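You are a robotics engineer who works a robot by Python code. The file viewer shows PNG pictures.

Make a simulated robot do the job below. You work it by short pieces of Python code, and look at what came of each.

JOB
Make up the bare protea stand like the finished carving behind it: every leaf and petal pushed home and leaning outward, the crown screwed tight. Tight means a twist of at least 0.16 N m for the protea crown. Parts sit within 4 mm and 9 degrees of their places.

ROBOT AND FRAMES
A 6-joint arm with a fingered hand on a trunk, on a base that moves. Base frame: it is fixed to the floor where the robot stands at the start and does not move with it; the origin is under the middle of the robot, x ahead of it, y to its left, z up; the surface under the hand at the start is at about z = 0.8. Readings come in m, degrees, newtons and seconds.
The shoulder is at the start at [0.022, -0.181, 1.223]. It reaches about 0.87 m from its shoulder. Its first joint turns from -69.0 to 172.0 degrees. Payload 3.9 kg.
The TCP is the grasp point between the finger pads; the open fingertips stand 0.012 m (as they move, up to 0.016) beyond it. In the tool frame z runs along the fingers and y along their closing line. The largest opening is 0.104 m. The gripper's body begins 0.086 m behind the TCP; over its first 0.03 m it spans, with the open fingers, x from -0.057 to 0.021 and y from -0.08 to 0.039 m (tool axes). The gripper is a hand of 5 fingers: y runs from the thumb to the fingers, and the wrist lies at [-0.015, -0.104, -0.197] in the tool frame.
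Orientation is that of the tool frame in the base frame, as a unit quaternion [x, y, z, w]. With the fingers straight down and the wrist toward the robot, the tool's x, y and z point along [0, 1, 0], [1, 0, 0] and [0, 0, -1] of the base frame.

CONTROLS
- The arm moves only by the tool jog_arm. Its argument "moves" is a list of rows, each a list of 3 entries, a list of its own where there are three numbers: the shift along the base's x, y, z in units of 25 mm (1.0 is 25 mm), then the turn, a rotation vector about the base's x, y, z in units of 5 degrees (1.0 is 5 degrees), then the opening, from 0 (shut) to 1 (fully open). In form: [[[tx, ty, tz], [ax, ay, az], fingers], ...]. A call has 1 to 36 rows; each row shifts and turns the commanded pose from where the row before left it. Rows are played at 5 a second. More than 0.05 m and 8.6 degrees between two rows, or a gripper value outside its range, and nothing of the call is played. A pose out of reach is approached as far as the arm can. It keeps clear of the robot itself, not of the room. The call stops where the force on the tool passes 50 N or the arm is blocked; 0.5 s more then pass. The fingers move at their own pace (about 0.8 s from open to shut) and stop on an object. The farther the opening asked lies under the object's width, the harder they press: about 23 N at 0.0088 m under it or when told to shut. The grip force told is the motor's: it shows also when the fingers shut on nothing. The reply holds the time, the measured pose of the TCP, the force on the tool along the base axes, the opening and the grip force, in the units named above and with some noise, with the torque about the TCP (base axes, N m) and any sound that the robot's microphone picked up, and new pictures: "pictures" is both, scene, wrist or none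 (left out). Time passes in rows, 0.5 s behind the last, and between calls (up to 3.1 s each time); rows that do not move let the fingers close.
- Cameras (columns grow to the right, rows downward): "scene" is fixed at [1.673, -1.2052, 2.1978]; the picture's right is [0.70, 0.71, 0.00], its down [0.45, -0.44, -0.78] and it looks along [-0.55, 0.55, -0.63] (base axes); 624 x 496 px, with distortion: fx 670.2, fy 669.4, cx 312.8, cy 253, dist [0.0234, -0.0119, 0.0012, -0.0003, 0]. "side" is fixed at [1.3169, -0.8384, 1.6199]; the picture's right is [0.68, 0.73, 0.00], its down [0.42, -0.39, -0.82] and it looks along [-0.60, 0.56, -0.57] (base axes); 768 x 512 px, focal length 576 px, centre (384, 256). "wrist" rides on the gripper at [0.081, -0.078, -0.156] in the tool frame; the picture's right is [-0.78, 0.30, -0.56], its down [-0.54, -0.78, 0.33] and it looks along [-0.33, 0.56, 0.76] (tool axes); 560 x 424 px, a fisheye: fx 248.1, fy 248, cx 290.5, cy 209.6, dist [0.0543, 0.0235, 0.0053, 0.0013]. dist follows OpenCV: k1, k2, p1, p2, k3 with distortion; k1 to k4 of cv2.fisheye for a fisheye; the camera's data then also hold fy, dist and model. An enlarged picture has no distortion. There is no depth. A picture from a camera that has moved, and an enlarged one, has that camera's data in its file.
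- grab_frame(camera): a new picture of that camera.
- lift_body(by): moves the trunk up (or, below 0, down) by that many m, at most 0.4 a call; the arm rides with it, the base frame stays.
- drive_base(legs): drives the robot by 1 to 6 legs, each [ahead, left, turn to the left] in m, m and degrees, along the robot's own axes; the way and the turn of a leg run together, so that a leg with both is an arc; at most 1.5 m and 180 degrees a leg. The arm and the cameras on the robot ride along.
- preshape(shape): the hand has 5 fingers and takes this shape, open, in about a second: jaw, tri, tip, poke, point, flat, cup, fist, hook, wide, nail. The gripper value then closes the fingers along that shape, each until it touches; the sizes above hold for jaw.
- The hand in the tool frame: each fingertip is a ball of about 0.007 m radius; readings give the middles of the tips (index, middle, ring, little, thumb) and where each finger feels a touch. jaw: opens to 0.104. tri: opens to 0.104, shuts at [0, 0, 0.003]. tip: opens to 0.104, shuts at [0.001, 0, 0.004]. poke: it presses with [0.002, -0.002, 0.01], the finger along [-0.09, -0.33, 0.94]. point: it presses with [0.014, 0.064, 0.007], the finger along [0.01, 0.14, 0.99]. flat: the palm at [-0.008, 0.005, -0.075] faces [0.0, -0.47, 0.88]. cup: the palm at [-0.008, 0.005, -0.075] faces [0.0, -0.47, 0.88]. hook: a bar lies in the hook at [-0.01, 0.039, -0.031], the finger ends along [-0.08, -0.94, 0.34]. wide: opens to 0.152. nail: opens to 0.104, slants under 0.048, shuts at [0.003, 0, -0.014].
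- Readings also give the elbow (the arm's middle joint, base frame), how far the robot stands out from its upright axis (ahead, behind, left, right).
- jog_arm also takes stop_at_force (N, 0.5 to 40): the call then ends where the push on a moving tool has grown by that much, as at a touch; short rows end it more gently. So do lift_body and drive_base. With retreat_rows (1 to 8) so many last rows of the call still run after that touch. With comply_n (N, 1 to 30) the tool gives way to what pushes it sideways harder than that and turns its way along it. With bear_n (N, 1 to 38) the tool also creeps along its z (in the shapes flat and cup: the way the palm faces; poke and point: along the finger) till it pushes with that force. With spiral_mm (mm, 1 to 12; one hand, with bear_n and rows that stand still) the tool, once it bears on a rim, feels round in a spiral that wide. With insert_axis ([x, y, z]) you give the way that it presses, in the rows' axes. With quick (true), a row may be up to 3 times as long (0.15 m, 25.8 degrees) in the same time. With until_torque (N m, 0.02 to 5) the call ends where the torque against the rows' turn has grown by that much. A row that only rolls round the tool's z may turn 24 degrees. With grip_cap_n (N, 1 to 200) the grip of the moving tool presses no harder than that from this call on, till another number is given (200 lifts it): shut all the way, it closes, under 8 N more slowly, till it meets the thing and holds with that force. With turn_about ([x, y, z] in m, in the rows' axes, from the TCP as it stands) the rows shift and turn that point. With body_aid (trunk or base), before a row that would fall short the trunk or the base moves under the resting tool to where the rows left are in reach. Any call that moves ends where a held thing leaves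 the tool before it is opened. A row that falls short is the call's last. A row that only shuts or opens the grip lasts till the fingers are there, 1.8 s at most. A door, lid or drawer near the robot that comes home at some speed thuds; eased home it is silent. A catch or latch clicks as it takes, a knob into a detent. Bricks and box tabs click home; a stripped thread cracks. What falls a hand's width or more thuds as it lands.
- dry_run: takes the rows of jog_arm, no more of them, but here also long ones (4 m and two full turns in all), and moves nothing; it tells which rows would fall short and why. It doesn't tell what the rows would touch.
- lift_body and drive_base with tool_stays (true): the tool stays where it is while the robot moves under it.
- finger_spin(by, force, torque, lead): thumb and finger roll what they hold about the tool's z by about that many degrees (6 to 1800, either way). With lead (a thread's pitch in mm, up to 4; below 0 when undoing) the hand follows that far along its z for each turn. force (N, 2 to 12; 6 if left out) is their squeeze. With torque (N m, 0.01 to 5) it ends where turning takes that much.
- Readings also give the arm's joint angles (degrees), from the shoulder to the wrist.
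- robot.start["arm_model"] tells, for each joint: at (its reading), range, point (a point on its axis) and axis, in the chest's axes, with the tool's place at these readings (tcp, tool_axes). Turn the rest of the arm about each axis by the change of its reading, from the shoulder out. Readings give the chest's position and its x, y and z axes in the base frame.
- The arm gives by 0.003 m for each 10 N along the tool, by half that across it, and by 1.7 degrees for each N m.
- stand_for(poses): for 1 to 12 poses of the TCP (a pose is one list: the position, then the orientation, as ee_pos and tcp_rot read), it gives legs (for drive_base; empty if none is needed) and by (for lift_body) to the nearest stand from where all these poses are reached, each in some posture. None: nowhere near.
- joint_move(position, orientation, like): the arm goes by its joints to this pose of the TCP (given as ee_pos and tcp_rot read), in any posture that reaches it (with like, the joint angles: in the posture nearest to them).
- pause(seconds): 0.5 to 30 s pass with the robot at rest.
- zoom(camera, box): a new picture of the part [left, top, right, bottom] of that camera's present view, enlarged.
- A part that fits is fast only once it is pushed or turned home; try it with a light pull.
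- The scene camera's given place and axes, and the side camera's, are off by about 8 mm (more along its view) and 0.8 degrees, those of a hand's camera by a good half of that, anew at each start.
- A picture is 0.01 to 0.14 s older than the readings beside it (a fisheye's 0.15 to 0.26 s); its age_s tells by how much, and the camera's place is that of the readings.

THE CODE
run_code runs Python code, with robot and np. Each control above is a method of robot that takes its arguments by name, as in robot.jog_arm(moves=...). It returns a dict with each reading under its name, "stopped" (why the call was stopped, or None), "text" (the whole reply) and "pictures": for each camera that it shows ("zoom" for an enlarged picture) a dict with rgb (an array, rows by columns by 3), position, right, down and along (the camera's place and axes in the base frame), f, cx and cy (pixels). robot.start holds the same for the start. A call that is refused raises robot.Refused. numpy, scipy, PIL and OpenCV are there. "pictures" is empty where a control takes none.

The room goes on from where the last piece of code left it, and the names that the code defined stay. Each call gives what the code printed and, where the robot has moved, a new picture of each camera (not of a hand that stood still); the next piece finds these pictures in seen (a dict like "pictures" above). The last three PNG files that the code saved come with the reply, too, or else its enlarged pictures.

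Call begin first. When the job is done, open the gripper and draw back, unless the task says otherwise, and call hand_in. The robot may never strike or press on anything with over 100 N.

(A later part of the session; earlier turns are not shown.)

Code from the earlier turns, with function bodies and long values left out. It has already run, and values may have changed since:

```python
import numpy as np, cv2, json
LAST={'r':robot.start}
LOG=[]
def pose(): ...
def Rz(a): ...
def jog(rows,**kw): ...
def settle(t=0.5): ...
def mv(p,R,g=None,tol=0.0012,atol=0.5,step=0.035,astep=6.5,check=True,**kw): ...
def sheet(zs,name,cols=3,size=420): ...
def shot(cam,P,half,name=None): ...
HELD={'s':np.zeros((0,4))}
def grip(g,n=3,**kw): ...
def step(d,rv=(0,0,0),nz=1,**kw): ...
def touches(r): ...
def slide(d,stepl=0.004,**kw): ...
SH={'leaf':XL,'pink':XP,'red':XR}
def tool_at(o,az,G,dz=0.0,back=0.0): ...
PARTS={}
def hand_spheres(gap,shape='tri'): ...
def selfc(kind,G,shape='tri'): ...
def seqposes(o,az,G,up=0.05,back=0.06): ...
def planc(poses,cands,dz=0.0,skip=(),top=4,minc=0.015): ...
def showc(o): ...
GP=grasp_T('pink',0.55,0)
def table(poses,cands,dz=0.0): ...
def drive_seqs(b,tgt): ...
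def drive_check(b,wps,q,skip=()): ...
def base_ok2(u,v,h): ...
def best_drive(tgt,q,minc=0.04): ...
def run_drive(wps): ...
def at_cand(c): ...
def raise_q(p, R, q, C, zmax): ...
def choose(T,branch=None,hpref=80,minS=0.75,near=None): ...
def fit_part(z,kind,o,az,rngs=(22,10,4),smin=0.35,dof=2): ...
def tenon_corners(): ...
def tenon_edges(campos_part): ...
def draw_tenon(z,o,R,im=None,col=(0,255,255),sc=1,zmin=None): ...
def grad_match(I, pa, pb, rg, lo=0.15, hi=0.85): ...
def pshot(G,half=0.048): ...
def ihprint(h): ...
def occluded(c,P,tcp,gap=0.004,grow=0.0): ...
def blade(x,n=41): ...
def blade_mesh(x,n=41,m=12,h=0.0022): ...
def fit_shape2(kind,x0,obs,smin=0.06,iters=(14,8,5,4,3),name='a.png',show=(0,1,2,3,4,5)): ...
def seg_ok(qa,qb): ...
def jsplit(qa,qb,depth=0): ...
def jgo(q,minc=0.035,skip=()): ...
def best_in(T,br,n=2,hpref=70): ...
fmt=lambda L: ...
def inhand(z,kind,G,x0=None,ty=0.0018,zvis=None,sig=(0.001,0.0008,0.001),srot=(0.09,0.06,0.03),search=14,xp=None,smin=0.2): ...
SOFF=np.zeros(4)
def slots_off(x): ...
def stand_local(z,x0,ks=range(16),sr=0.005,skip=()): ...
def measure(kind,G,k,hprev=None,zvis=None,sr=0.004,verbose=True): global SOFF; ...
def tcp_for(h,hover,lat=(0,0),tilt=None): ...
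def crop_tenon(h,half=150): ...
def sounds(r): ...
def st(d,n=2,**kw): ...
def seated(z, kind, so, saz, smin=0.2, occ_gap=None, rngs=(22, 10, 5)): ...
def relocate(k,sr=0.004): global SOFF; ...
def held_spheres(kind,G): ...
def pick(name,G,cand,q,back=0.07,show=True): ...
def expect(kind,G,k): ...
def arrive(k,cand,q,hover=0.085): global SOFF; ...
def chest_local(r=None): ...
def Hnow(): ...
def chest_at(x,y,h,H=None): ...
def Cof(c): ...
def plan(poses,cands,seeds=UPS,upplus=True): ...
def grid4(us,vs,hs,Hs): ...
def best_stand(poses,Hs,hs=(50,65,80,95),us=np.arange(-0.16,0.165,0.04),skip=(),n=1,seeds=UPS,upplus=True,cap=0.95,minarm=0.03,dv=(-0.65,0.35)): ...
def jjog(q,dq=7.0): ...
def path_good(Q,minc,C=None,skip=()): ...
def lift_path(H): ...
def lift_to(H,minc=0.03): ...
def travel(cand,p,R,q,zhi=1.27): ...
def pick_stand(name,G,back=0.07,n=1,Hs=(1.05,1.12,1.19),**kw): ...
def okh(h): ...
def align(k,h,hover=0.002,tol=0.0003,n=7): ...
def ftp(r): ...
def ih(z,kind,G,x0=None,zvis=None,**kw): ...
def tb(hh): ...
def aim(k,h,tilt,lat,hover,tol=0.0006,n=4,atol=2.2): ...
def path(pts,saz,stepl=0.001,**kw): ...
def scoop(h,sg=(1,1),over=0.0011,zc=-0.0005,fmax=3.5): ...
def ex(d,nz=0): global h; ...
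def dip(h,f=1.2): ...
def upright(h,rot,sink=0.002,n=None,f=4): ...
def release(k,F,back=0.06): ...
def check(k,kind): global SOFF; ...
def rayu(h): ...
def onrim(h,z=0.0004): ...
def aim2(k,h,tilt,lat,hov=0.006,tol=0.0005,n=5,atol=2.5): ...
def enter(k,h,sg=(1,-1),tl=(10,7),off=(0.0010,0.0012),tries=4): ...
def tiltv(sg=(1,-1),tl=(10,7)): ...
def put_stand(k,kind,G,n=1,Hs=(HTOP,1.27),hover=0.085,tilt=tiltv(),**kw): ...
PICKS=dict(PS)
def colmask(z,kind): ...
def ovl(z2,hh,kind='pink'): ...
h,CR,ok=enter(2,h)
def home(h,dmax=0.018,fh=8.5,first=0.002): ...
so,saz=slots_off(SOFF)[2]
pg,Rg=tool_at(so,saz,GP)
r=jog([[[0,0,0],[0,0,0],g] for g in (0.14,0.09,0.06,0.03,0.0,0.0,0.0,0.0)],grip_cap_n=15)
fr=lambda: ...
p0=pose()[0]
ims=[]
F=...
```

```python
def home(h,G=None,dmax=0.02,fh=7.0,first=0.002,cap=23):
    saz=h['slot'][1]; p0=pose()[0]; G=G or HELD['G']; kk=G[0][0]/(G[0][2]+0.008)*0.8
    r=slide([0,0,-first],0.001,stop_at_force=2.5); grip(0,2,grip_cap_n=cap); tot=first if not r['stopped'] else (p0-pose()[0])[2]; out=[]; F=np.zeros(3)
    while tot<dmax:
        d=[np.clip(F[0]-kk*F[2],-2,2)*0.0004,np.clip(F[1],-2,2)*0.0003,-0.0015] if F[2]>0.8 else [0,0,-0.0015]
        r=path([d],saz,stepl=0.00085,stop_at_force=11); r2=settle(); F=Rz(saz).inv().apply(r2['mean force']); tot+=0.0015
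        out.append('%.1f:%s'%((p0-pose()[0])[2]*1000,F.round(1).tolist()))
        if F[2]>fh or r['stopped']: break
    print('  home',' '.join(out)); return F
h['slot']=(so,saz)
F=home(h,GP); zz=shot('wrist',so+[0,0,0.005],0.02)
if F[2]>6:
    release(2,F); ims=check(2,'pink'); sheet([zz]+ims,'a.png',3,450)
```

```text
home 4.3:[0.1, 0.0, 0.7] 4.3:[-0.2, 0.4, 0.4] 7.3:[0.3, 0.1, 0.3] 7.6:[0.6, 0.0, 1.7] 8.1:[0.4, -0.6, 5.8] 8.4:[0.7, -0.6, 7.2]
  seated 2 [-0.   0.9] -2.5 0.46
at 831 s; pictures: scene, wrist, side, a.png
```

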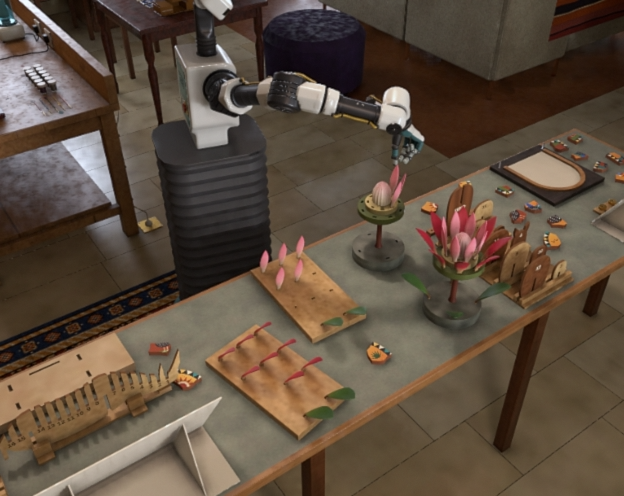

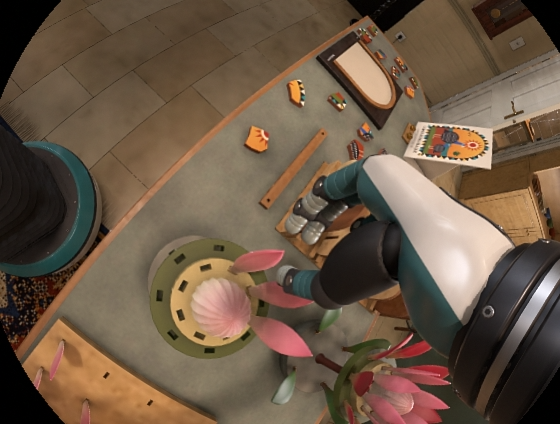

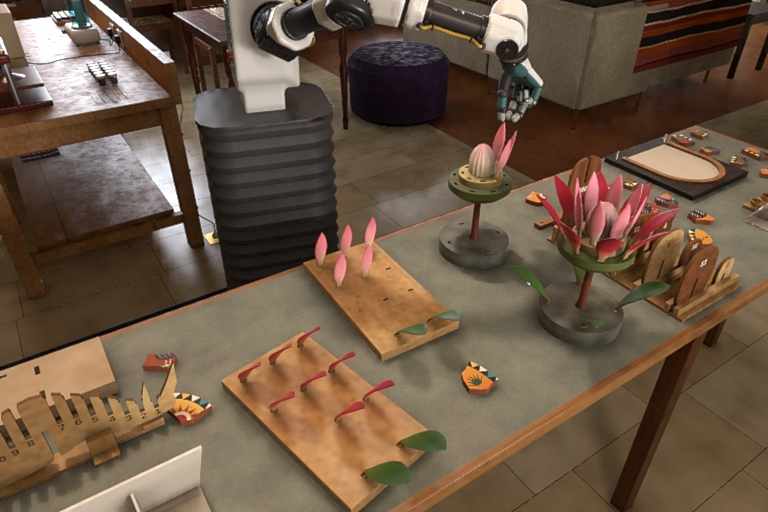

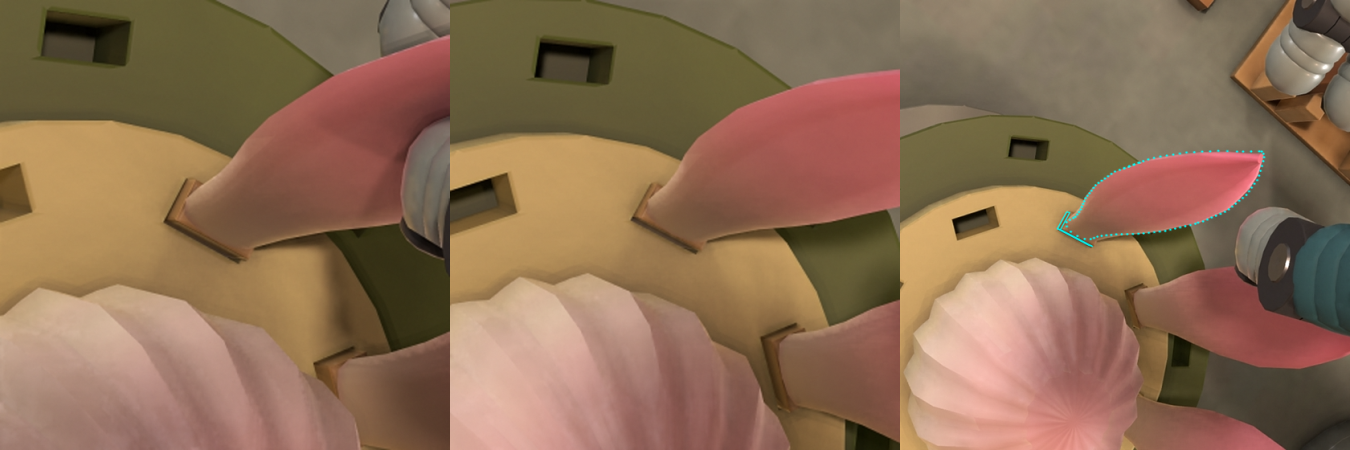

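```python
def ihp(G,kind,x0=None):
    z=pshot(G,0.05 if kind=='pink' else 0.06); hh=ih(z,kind,G,x0); print('  in hand',np.degrees(hh['x'][:3]).round(1),(hh['x'][3:]*1000).round(1),hh['nb'],round(hh['eb'],1),hh['nt'],round(hh['et'],2)); return hh
s,c,q,a=PICKS['P4'][0]; f1=pick('P4',GP,c,q,CAP=12); settle(); hh=ihp(GP,'pink')
s,c,q,a=put_stand(3,'pink',GP)[0]; h=arrive(3,c,q)
sheet([hh['im'],h['im']],'a.png',2,560)
```

```text
P4 found [-0.   1.3  0.3] 67 0.38
  closed 0.0073 12.1 [-1.01, 0.18, -0.02] ['touch: [[0.0071, 0.0028, 0.0027], [-0.007, 0.0034, 0.0022], -, -, [0.0012, -0.0017, 0.0018]]']
  lifted to [ 0.5194 -0.1537  1.0205] 12.1
  in hand [ 2.6 -0.6 -0. ] [-0.6  1.5  0.8] 54 1.1 10 0.46
err mm [ 5.2  -1.85 81.84] rot [ 0.2 -2.9  2.2] | hand [ 3.1 -0.1 -1.1] [-1.3  1.1  1.2] 56 1.1 10 0.44 | stand [ 1.8 -0.3 -0.5  0. ] [3, 4, 5, 6, 7, 8, 9, 10, 11, 12, 13, 14, 15] 0.06
at 886 s; pictures: scene, wrist, side, a.png
```

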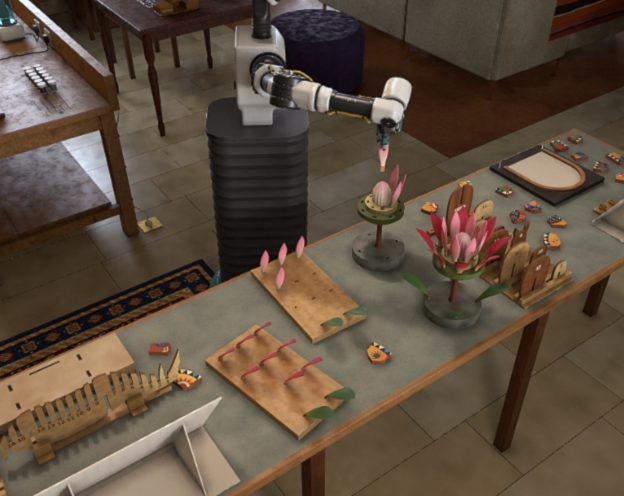

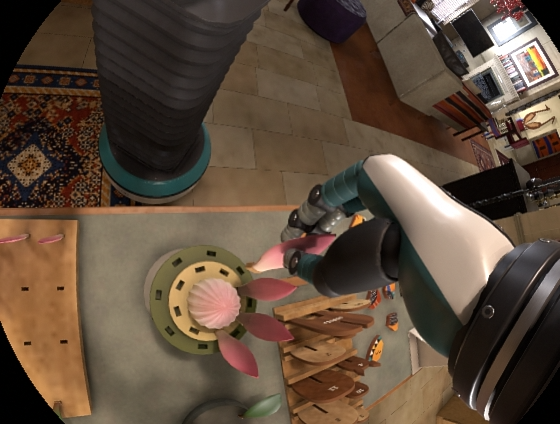

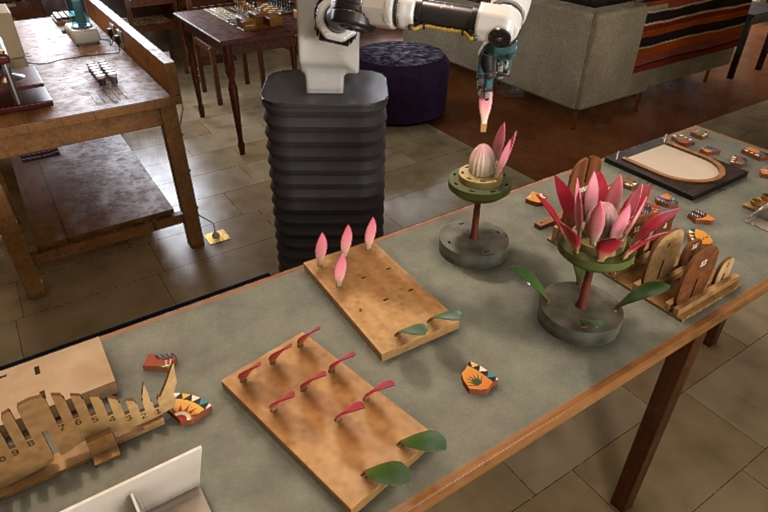

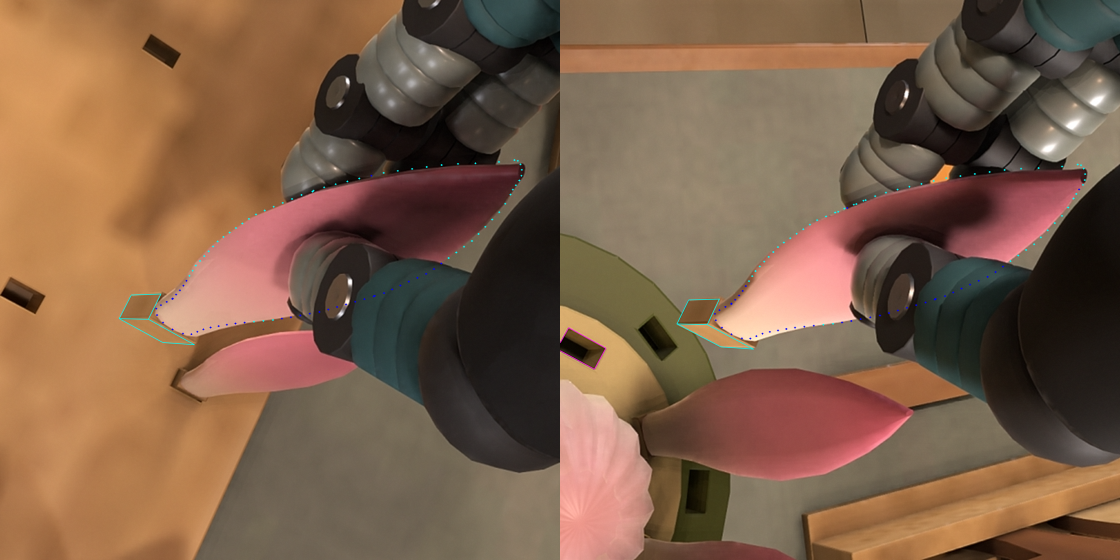

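```python
def put(k,h,**kw):
    kind=HELD['kind']; h,CR,ok=enter(k,h,**kw); print('entered',ok); ims=CR[-4:]
    if ok:
        F=home(h); ims.append(shot('wrist',h['slot'][0]+[0,0,0.005],0.02))
        if F[2]>5.5: release(k,F); ims+=check(k,kind)
        else: ok=False
    sheet(ims,'a.png',4,330); return h,ok
h,ok=put(3,h)
```

```text
err mm [-1.98  5.19 24.54] rot [ 8.2 10.2  2.5] | hand [ 3.5  0.4 -3.6] [-0.3  0.5  1. ] 59 1.0 10 0.51 | stand [0.5 2.1 0.9 0. ] [4, 5, 6, 7, 8, 11, 12, 13, 14, 15] 0.09
err mm [-0.43  3.    8.04] rot [ 7.2  9.8 -0.2] | hand [ 3.5  0.4 -3.6] [-0.4  0.5  1. ] 59 1.0 10 0.56 | stand [ 0.5  0.9 -0.2 -0. ] [4, 5, 6, 7, 8, 11, 12, 13, 14, 15] 0.13
STOPPED stopped in row 19: the force on the tool changed by as much as was asked; the commanded pose now lies on the row's line, as far along as the tool got
  dip True 11.2 of 8.0 [ 0.6 -0.1  0.7]
err mm [-0.3  -0.52 -4.47] rot [ 5.4  9.2 -1.4] | hand [ 2.8 -1.1 -1.9] [-0.7  0.7  1.2] 59 1.0 10 0.7 | stand [0.3 1.4 0.3 0.2] [4, 5, 6, 8, 11, 12, 13, 14, 15] 0.09
  at rim [-0.1 -0.6]
err mm [-0.01 -0.7  -5.02] rot [ 5.9  9.4 -2.1] | hand [ 3.  -0.4 -1.5] [-1.   0.6  1.3] 59 1.0 10 0.55 | stand [ 2.1  0.3 -0.1  0.2] [4, 5, 6, 8, 11, 12, 13, 14, 15] 0.09
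  after slide [ 0.3 -0.5]
STOPPED stopped in row 4: the force on the tool changed by as much as was asked; the commanded pose now lies on the row's line, as far along as the tool got
  sink True -0.6
  upright False [ 0.   0.7 -0.3]
  deeper False 3.3 [0.1 0.1 0.2]
err mm [  0.57  -1.46 -10.52] rot [ 0.6  0.8 -2.8] | hand [ 3.7  0.2 -0.6] [-1.1  0.8  1.8] 57 1.1 10 0.46 | stand [ 1.9  0.4  0.1 -0. ] [4, 5, 6, 7, 8, 9, 11, 12, 13, 14, 15] 0.12
entered True
  home 3.8:[0.2, -0.3, -0.1] 5.5:[-0.3, 1.2, -0.2] 5.5:[-0.2, 1.3, 2.6] 7.5:[0.2, 0.9, 3.8] 8.2:[0.6, 1.2, 4.0] 8.4:[0.9, 1.0, 8.1]
  seated 3 [0.1 0.8] -3.0 0.33
at 921 s; pictures: scene, wrist, side, a.png
```

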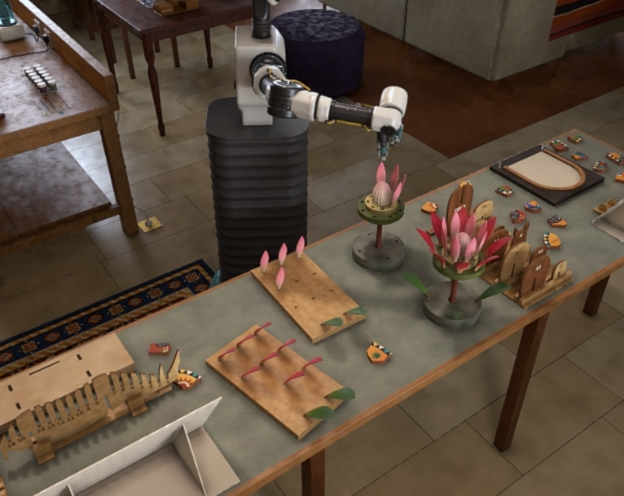

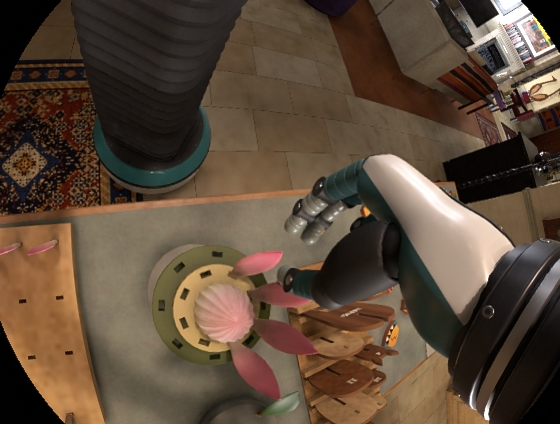

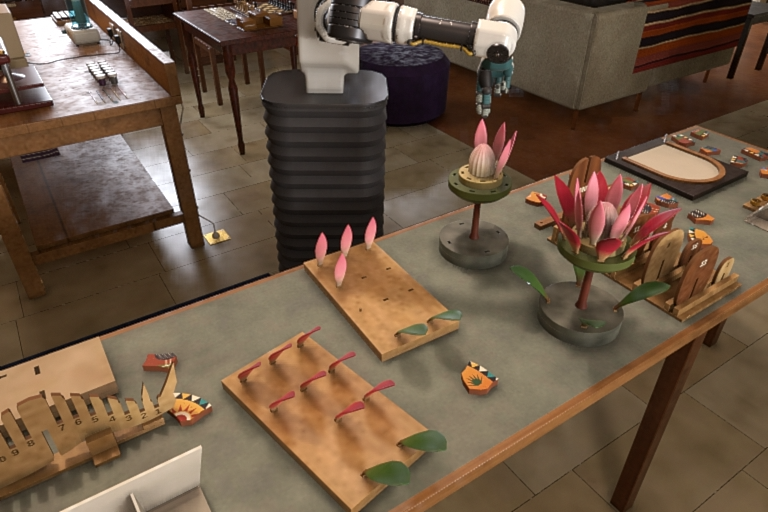

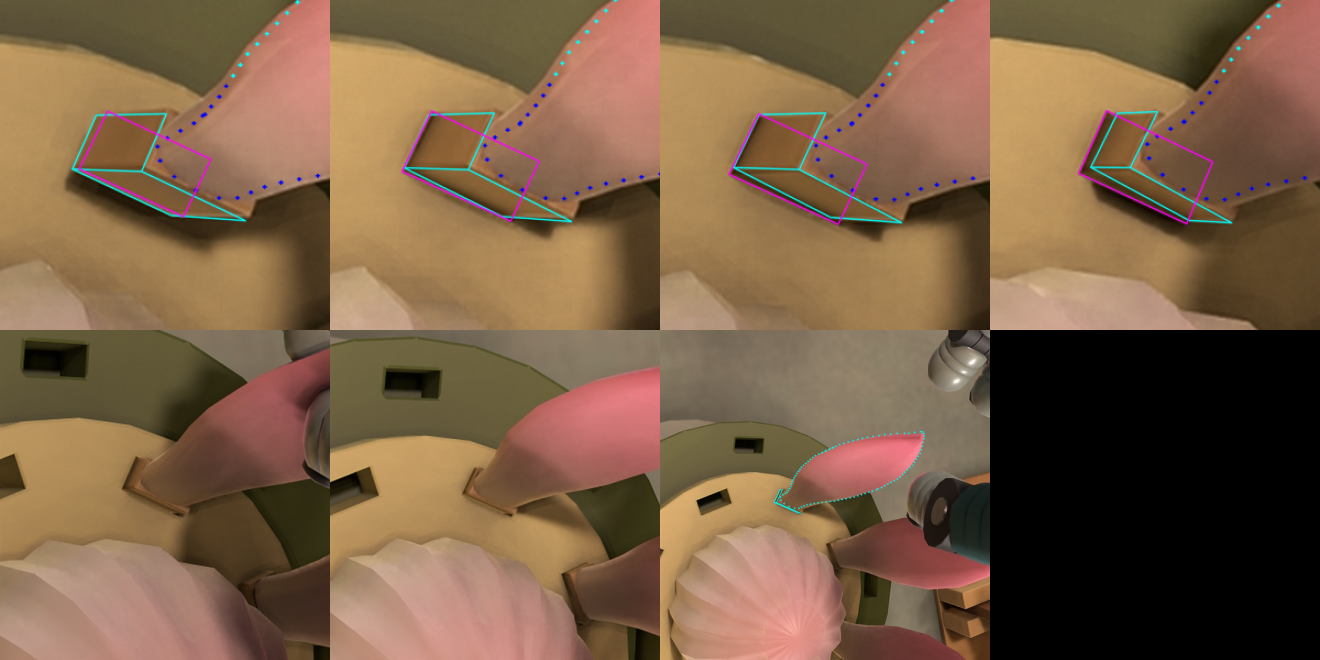

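```python
def cycle(name,k,G,CAP=12,pk=None,**kw):
    kind=PARTS[name][0]; s,c2,q2,a=put_stand(k,kind,G)[0]
    s,c,q,a=(pk or pick_stand(name,G))[0]; f1=pick(name,G,c,q,CAP=CAP)
    global h
    h=arrive(k,c2,q2)
    if not okh(h) or np.abs(h['x'][3:]).max()>0.007: sheet([h['im']],'a.png',1,700); raise RuntimeError('look first')
    h,ok=put(k,h,**kw); return ok
ok=cycle('P3',4,GP,pk=PICKS['P3'])
```

```text
P3 found [-1.2  2.5  0.4] 68 0.37
  closed 0.0068 12.6 [-0.25, 0.08, 0.39] ['touch: [[0.0069, 0.0027, 0.003], [-0.0081, 0.0029, 0.0024], -, -, [-0.0002, -0.0014, 0.0022]]']
  lifted to [ 0.505  -0.2198  1.0227] 12.3
err mm [ 7.96 -6.17 85.55] rot [-4.2 -2.9 -4.9] | hand [ 3.  -3.7  6.8] [-2.5  0.5  1.7] 48 1.2 10 0.42 | stand [ 0.6  1.5  0.1 -0. ] [4, 5, 6, 7, 9, 10, 11, 12, 13, 14, 15] 0.17
err mm [ 0.52  5.49 23.61] rot [ 9.9 10.7  2.8] | hand [ 3.8 -1.4  3.3] [-1.6  0.2  1. ] 49 1.0 10 0.5 | stand [-0.4  2.9 -1.3 -0.1] [5, 6, 7, 8, 9, 12, 13, 14, 15] 0.09
err mm [ 0.83 -1.11  6.91] rot [ 5.6 10.1 -1.4] | hand [ 3.9 -2.5  5.2] [-1.6  0.2  1. ] 56 1.3 10 0.66 | stand [-0.4  3.6 -0.9 -0. ] [5, 6, 7, 8, 9, 12, 13, 14, 15] 0.1
err mm [-1.14  2.16  5.68] rot [ 5.6 10.1 -1.5] | hand [ 3.8 -2.5  5.2] [-1.6  0.2  1. ] 56 1.3 10 0.65 | stand [-0.1  1.7 -1.1 -0. ] [5, 6, 7, 8, 9, 12, 13, 14, 15] 0.09
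STOPPED stopped in row 16: the force on the tool changed by as much as was asked; the commanded pose now lies on the row's line, as far along as the tool got
  dip True 9.6 of 5.7 [ 0.5 -0.   2.2]
err mm [-0.13 -0.04 -3.43] rot [ 6.  10.3 -1.4] | hand [ 4.1 -2.2  5.2] [-1.8  0.2  1.2] 57 1.2 10 0.51 | stand [-0.   2.6 -1.6 -0. ] [5, 6, 7, 8, 9, 12, 13, 14, 15] 0.11
  at rim [-0.1 -0.6]
err mm [ 0.31  0.08 -2.65] rot [ 7.1 10.4 -0.2] | hand [ 4.  -1.4  3.5] [-0.9 -0.4  0.2] 59 1.2 10 0.53 | stand [-0.8  3.  -1.5  0.1] [5, 6, 7, 8, 9, 12, 13, 14, 15] 0.11
  after slide [ 0.3 -0.6]
STOPPED stopped in row 4: the force on the tool changed by as much as was asked; the commanded pose now lies on the row's line, as far along as the tool got
  sink True -0.6
  upright False [-0.2  0.2 -0.4]
  deeper False 3.2 [-0.3 -0.2 -0.2]
err mm [ 0.54 -0.94 -9.76] rot [-0.7  0.2 -1.6] | hand [ 4.  -2.   5.4] [-1.4 -0.1  0.9] 58 1.1 10 0.41 | stand [2.6 2.  0.9 0. ] [5, 6, 7, 9, 10, 12, 13, 14, 15] 0.26
entered True
  home 4.9:[-0.2, 0.3, 0.9] 6.4:[0.1, 0.4, 3.9] 6.1:[0.4, 0.2, 4.9] 7.3:[0.2, 1.2, 9.1]
  seated 4 [1.5 0.7] -1.5 0.56
at 1014 s; pictures: scene, wrist, side, a.png
```

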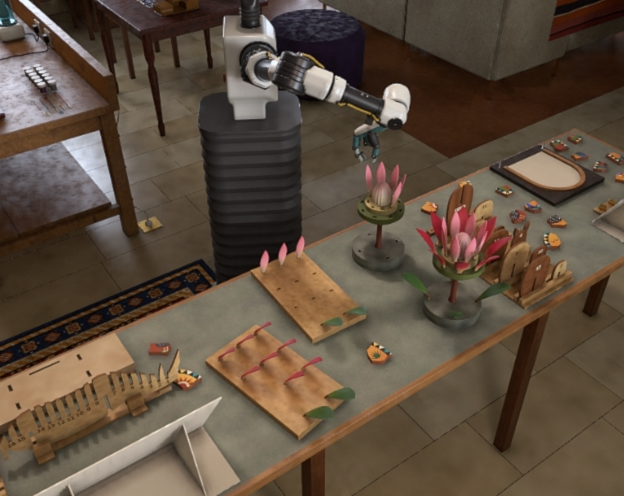

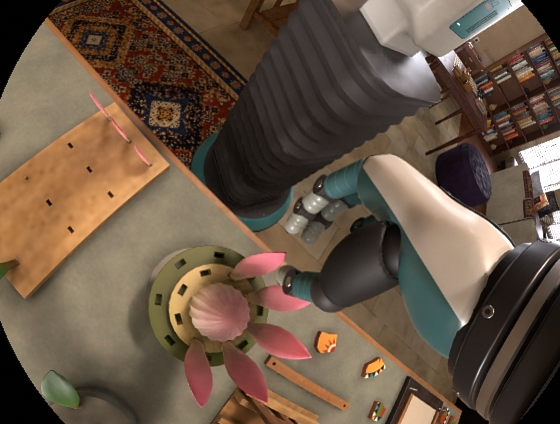

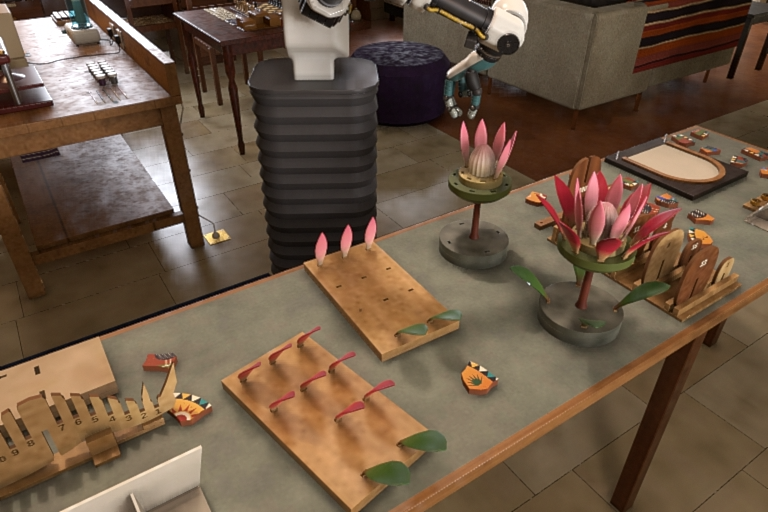

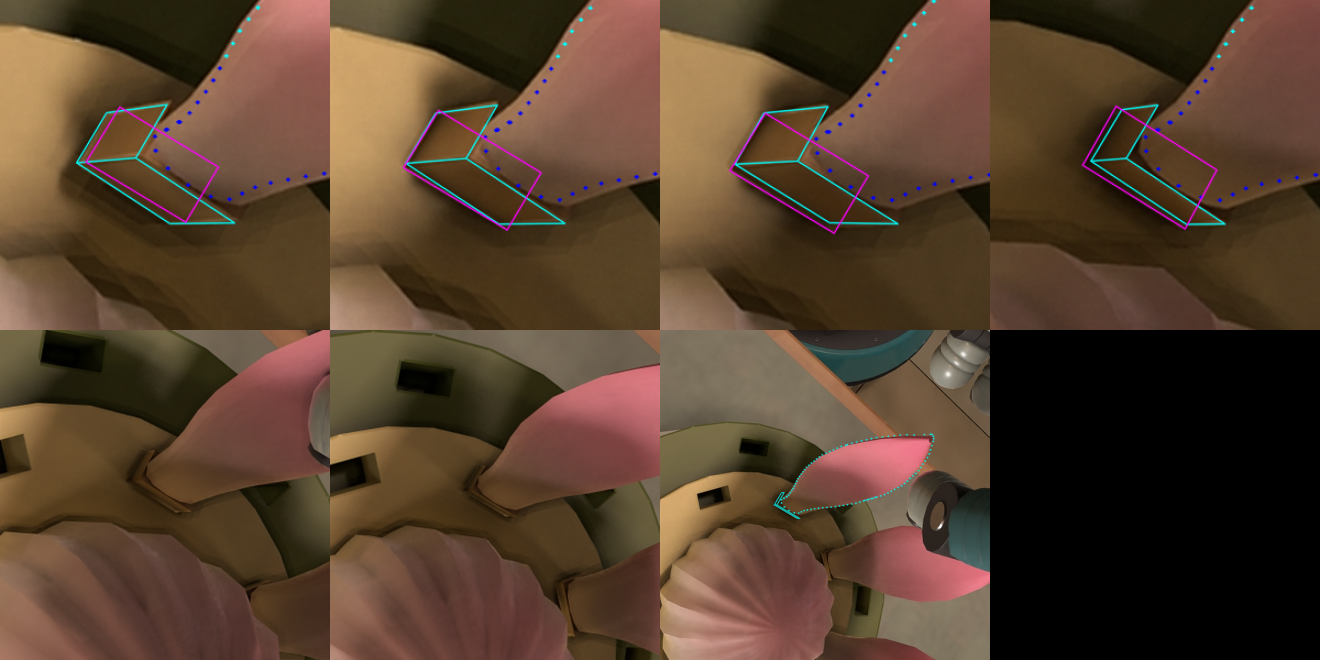

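```python
ok=cycle('P2',5,GP,pk=PICKS['P2'])
```

```text
P2 found [1.2 2.7 0.5] 65 0.32
  closed 0.005 12.1 [0.02, 0.12, -0.03] ['touch: [[0.0077, 0.0034, 0.0029], [-0.0081, 0.0018, 0.0035], -, -, [-0.0002, -0.0023, 0.0022]]']
  lifted to [ 0.4375 -0.0736  1.025 ] 12.3
err mm [ 4.1   1.5  82.62] rot [-0.4 -0.1 -0.3] | hand [ 6.  -0.5  1.4] [-0.6  0.1  2.4] 55 1.0 10 0.19 | stand [-1.4  3.2 -0.3  0. ] [5, 6, 7, 10, 11, 12, 13, 14, 15] 0.12
err mm [ 2.99 -1.94 20.3 ] rot [ 4.6  7.7 -1.6] | hand [ 3.6 -2.1  3.5] [-1.1  0.   2.6] 59 0.9 10 0.6 | stand [-1.1  2.8 -0.8  0.1] [5, 6, 7, 9, 10, 13, 14, 15] 0.11
err mm [-1.23  2.39  6.71] rot [7.1 9.9 0.2] | hand [ 3.5 -2.2  3.5] [-1.  -0.   2.6] 59 0.6 10 0.5 | stand [-2.3  2.  -0.   0.1] [6, 7, 9, 10, 13, 14, 15] 0.06
STOPPED stopped in row 14: the force on the tool changed by as much as was asked; the commanded pose now lies on the row's line, as far along as the tool got
  dip True 7.9 of 6.7 [ 0.7 -0.1  1.6]
err mm [-2.7   2.55  0.69] rot [ 9.6 11.8  1. ] | hand [5.4 0.2 2.2] [-1.   0.1  2.6] 56 1.0 10 0.51 | stand [-1.1  3.  -0.4  0.1] [6, 7, 9, 10, 13, 14, 15] 0.06
  at rim [-2.7 -2.5]
err mm [ 0.3  -0.7   1.39] rot [ 9.9 11.5  1.6] | hand [5.2 0.1 1.6] [-0.7 -0.3  2.2] 57 0.9 10 0.47 | stand [-1.1  2.2  0.4 -0.1] [6, 7, 9, 10, 13, 14, 15] 0.08
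  after slide [0.3 0.8]
  sink False 2.8
  upright False [-0.1  0.2 -0.2]
  deeper False 4.5 [ 0.1  0.4 -0.2]
err mm [ 1.05 -1.49 -7.45] rot [-0.6  0.8  1.8] | hand [ 5.4 -0.2  1.3] [-0.8 -0.1  2.1] 56 1.3 10 0.39 | stand [ 0.7  3.2 -0.1  0.1] [6, 7, 10, 11, 13, 14, 15] 0.07
entered True
  home 1.8:[0.0, -0.8, 2.6] 3.5:[0.3, -0.0, 2.3] 5.8:[-0.3, 0.1, 2.2] 7.7:[-0.6, -0.4, 1.4] 8.7:[0.2, 0.4, 2.4] 9.1:[-0.2, 0.5, 3.6] 9.2:[0.4, 0.9, 8.1]
  seated 5 [0.  0.3] -0.9 0.95
at 1097 s; pictures: scene, wrist, side, a.png
```

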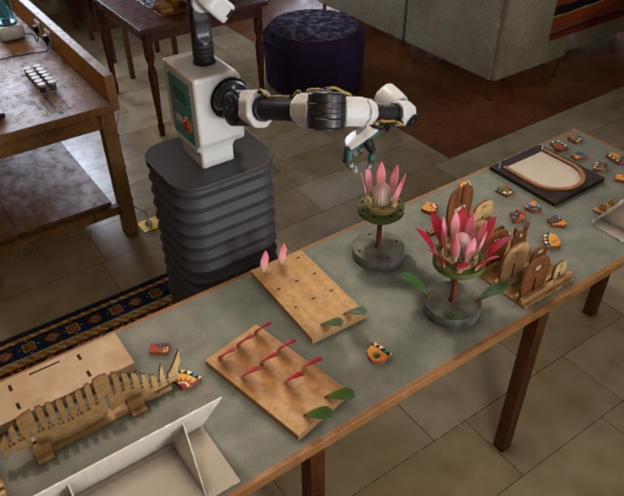

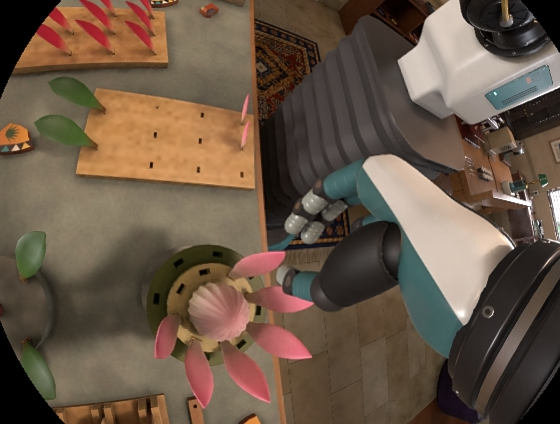

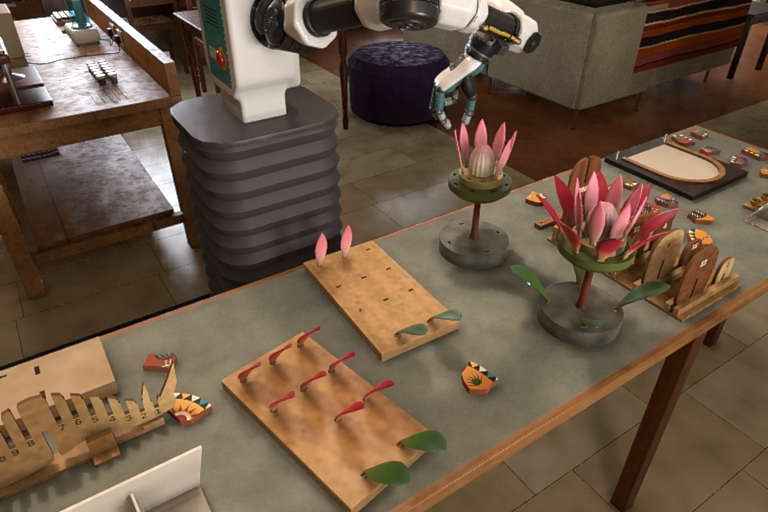

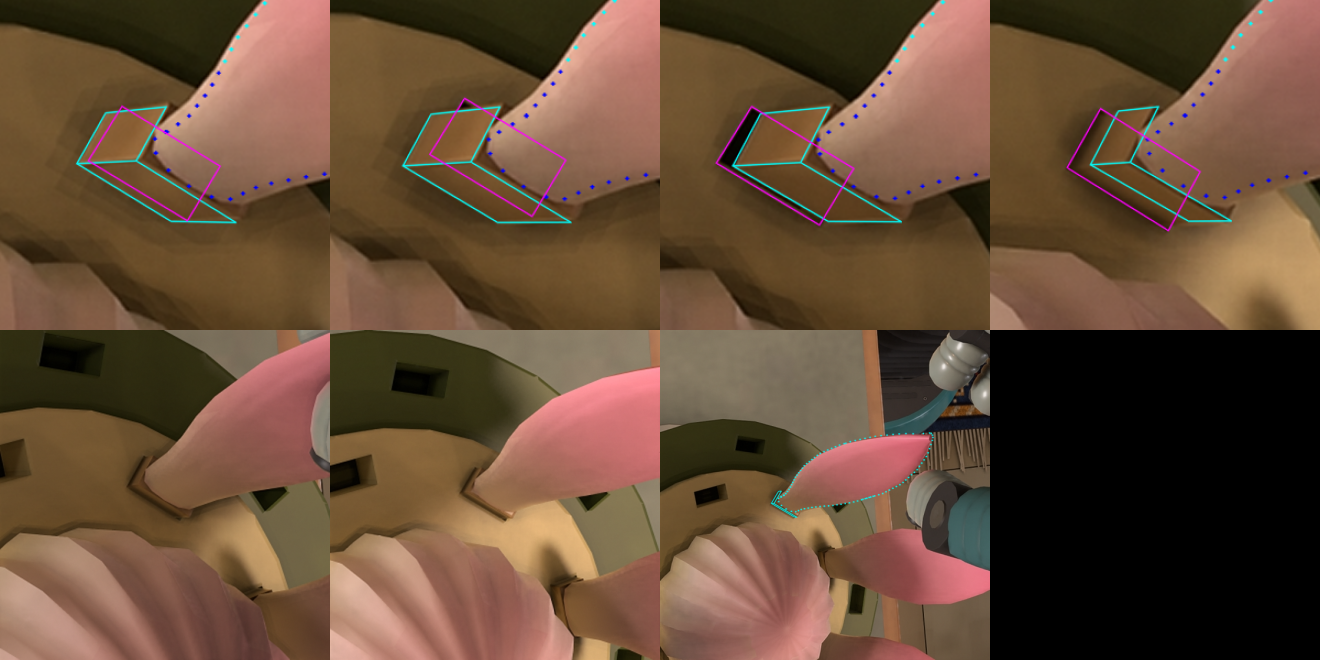

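```python
ok=cycle('P1',6,GP,pk=PICKS['P1'])
```

```text
P1 found [0.7 2.4 0.6] 67 0.4
  closed 0.0077 11.9 [-1.37, 0.18, 0.92] ['touch: [[0.0076, 0.002, 0.003], [-0.0083, 0.0025, 0.0015], -, -, [0.0008, -0.0016, 0.0015]]']
  lifted to [ 0.4261 -0.1362  1.0214] 12.3
err mm [ 6.63  1.28 83.44] rot [ 0.5 -1.   1.8] | hand [ 5.2  0.2 -0.7] [0.1 0.5 2.4] 57 0.9 10 0.75 | stand [-1.9  2.6 -0.8  0.1] [6, 7, 8, 11, 12, 15] 0.07
err mm [-0.88  1.54 20.71] rot [ 7.7  9.6 -0.5] | hand [ 4.5  0.9 -0.6] [0.1 0.5 3. ] 56 0.9 10 0.48 | stand [-1.7  1.1 -0.3  0.1] [7, 10, 11, 14, 15] 0.08
err mm [0.18 2.29 6.48] rot [ 6.  10.9 -1.5] | hand [5.3 0.1 1.2] [0.2 0.6 2.9] 57 1.1 10 0.24 | stand [-2.   1.9 -0.8  0.2] [7, 10, 11, 14, 15] 0.09
err mm [-0.91  1.98  5.74] rot [ 6.3 10.8 -1.3] | hand [5.2 0.2 0.9] [-0.   0.6  3. ] 57 1.0 10 0.49 | stand [-1.9  2.2  0.7  0.1] [7, 10, 11, 14, 15] 0.11
STOPPED stopped in row 18: the force on the tool changed by as much as was asked; the commanded pose now lies on the row's line, as far along as the tool got
  dip True 12.4 of 5.7 [ 0.1 -0.1  1. ]
err mm [ 0.14 -0.52 -5.16] rot [ 6.2  9.5 -0.8] | hand [4.  0.1 0.4] [0.4 0.3 2.1] 57 1.0 10 0.49 | stand [-2.3  1.7 -0.4  0.2] [7, 10, 11, 14, 15] 0.1
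  at rim [ 0.3 -0.7]
err mm [ 0.13 -0.4  -5.11] rot [ 7.3  9.7 -1. ] | hand [4.2 1.2 0.3] [0.5 0.3 2.3] 55 1.0 10 0.47 | stand [-2.8  1.1 -0.1  0.2] [7, 10, 11, 14, 15] 0.09
  after slide [ 0.3 -0.8]
STOPPED stopped in row 4: the force on the tool changed by as much as was asked; the commanded pose now lies on the row's line, as far along as the tool got
  sink True 0.2
  upright False [-0.3 -0.  -0.2]
  deeper False 4.0 [-0.3 -0.3 -0.6]
err mm [  0.92  -1.51 -11.76] rot [ 0.2  0.9 -1.2] | hand [4.8 1.6 0.3] [0.2 0.4 2.3] 56 1.0 10 0.49 | stand [-1.5  2.   1.2  0.1] [7, 8, 11, 12, 14, 15] 0.16
entered True
  home 3.7:[0.1, 0.1, 2.7] 3.9:[0.5, 0.2, 3.8] 6.4:[0.3, 0.6, 3.6] 6.7:[0.4, 0.5, 6.4] 9.5:[0.9, 0.0, 6.9] 7.9:[0.1, 1.1, 9.6]
  seated 6 [-0.2  0.8] -2.3 0.46
at 1180 s; pictures: scene, wrist, side, a.png
```

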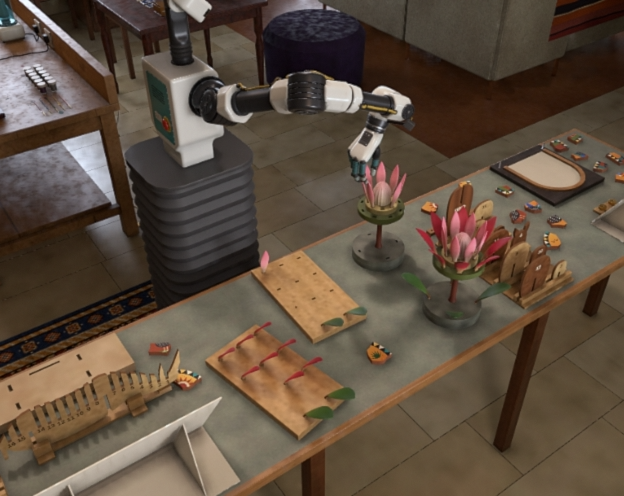

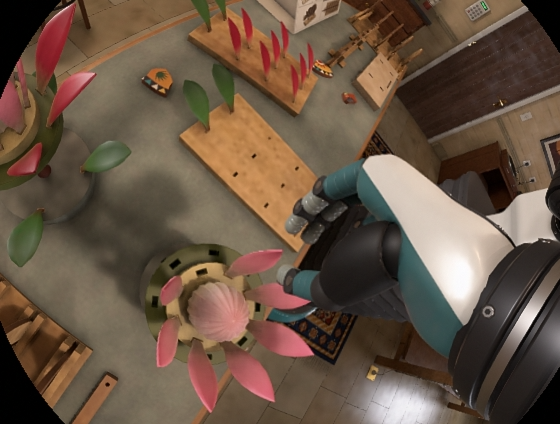

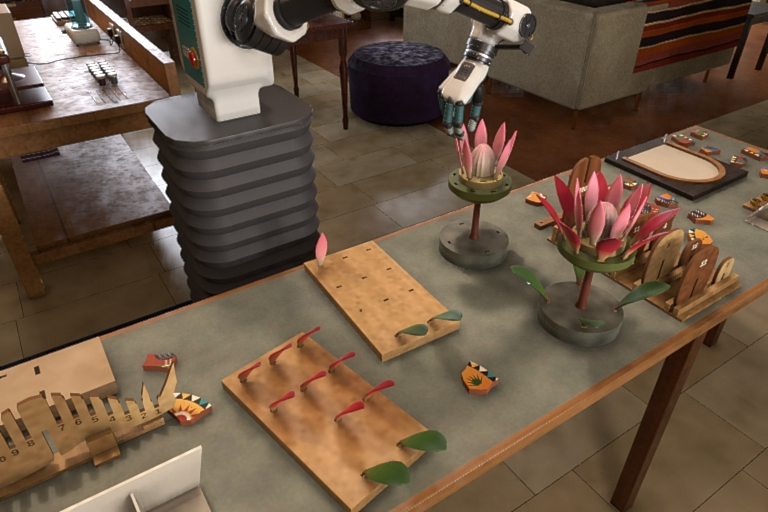

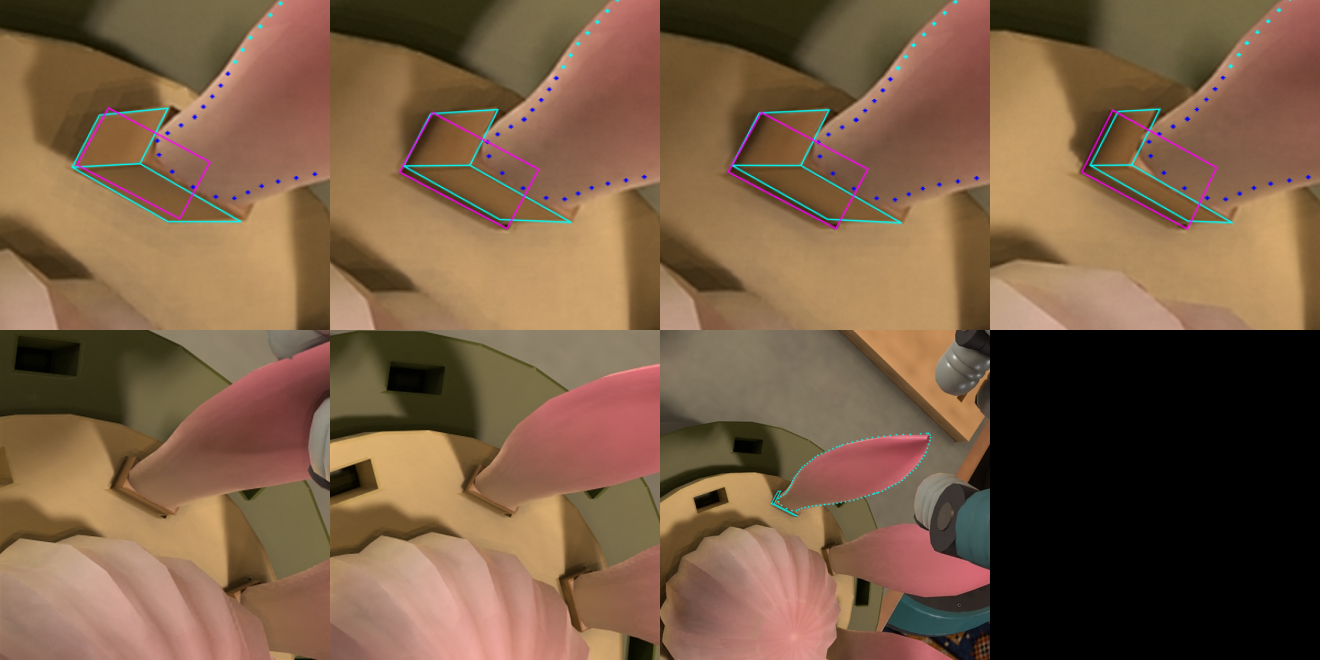

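```python
ok=cycle('P0',7,GP,pk=PICKS['P0'])
```

```text
P0 found [0.3 3.9 0.3] 66 0.42
  closed 0.0063 11.7 [-0.2, 0.14, 0.02] ['touch: [[0.008, 0.0032, 0.0032], [-0.0074, 0.0023, 0.0029], -, -, [-0.0003, -0.0018, 0.0013]]']
  lifted to [ 0.4146 -0.2019  1.0225] 12.0
err mm [ 8.57  0.76 83.89] rot [-0.4 -2.  -2.7] | hand [4.2 0.  3.9] [-0.5  1.1  1. ] 31 1.8 10 0.39 | stand [-2.   0.8 -0.9  0.1] [7, 8, 9, 12, 13, 14] 0.04
err mm [ 0.1  -1.17 20.18] rot [ 6.6  9.1 -0.3] | hand [3.3 0.  4. ] [-1.2  0.7  3.1] 52 1.8 10 0.37 | stand [-2.   0.5  0.7  0. ] [8, 11, 12] 0.03
err mm [-3.78  3.01  9.48] rot [ 7.4 10.   2.1] | hand [ 3.2 -0.2  1.6] [-0.5  0.2  2.1] 48 0.9 10 0.95 | stand [-1.8 -0.9 -0.2  0.2] [8, 11, 12] 0.04
err mm [-0.65  1.91  6.35] rot [ 6.2 10.5 -1.5] | hand [ 3.4 -0.3  5.4] [-1.2  0.9  3.1] 52 1.8 10 0.43 | stand [-2.8 -0.4  0.4  0.2] [8, 11, 12, 15] 0.06
  dip False 13.1 of 6.3 [ 0.3 -0.2  1.1]
err mm [-0.06 -0.38 -5.16] rot [ 6.9 10.1  0.2] | hand [ 3.1 -0.2  3.6] [-0.6  0.3  1.9] 51 1.6 10 0.42 | stand [-0.9 -0.8  0.1  0.1] [8, 11, 12, 15] 0.03
  at rim [ 0.1 -0.6]
  upright False [-0.  -0.  -0.4]
  deeper False 4.3 [0.1 0.1 0.7]
err mm [  0.73  -0.6  -11.45] rot [1.  0.8 1. ] | hand [ 4.1 -0.2  3.4] [-1.   0.4  1.9] 54 1.2 10 0.34 | stand [-2.3  0.7  0.2  0.1] [8, 9, 12, 13] 0.03
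entered True
  home 3.3:[-0.1, 0.2, 0.5] 4.6:[0.5, -0.1, 0.3] 6.0:[0.0, -0.3, 1.5] 5.6:[0.4, 0.0, 4.3] 5.6:[0.9, 1.0, 6.1] 6.1:[1.1, 0.3, 10.0]
  seated 7 [-0.1  0.6] -2.1 0.58
at 1258 s; pictures: scene, wrist, side, a.png
```

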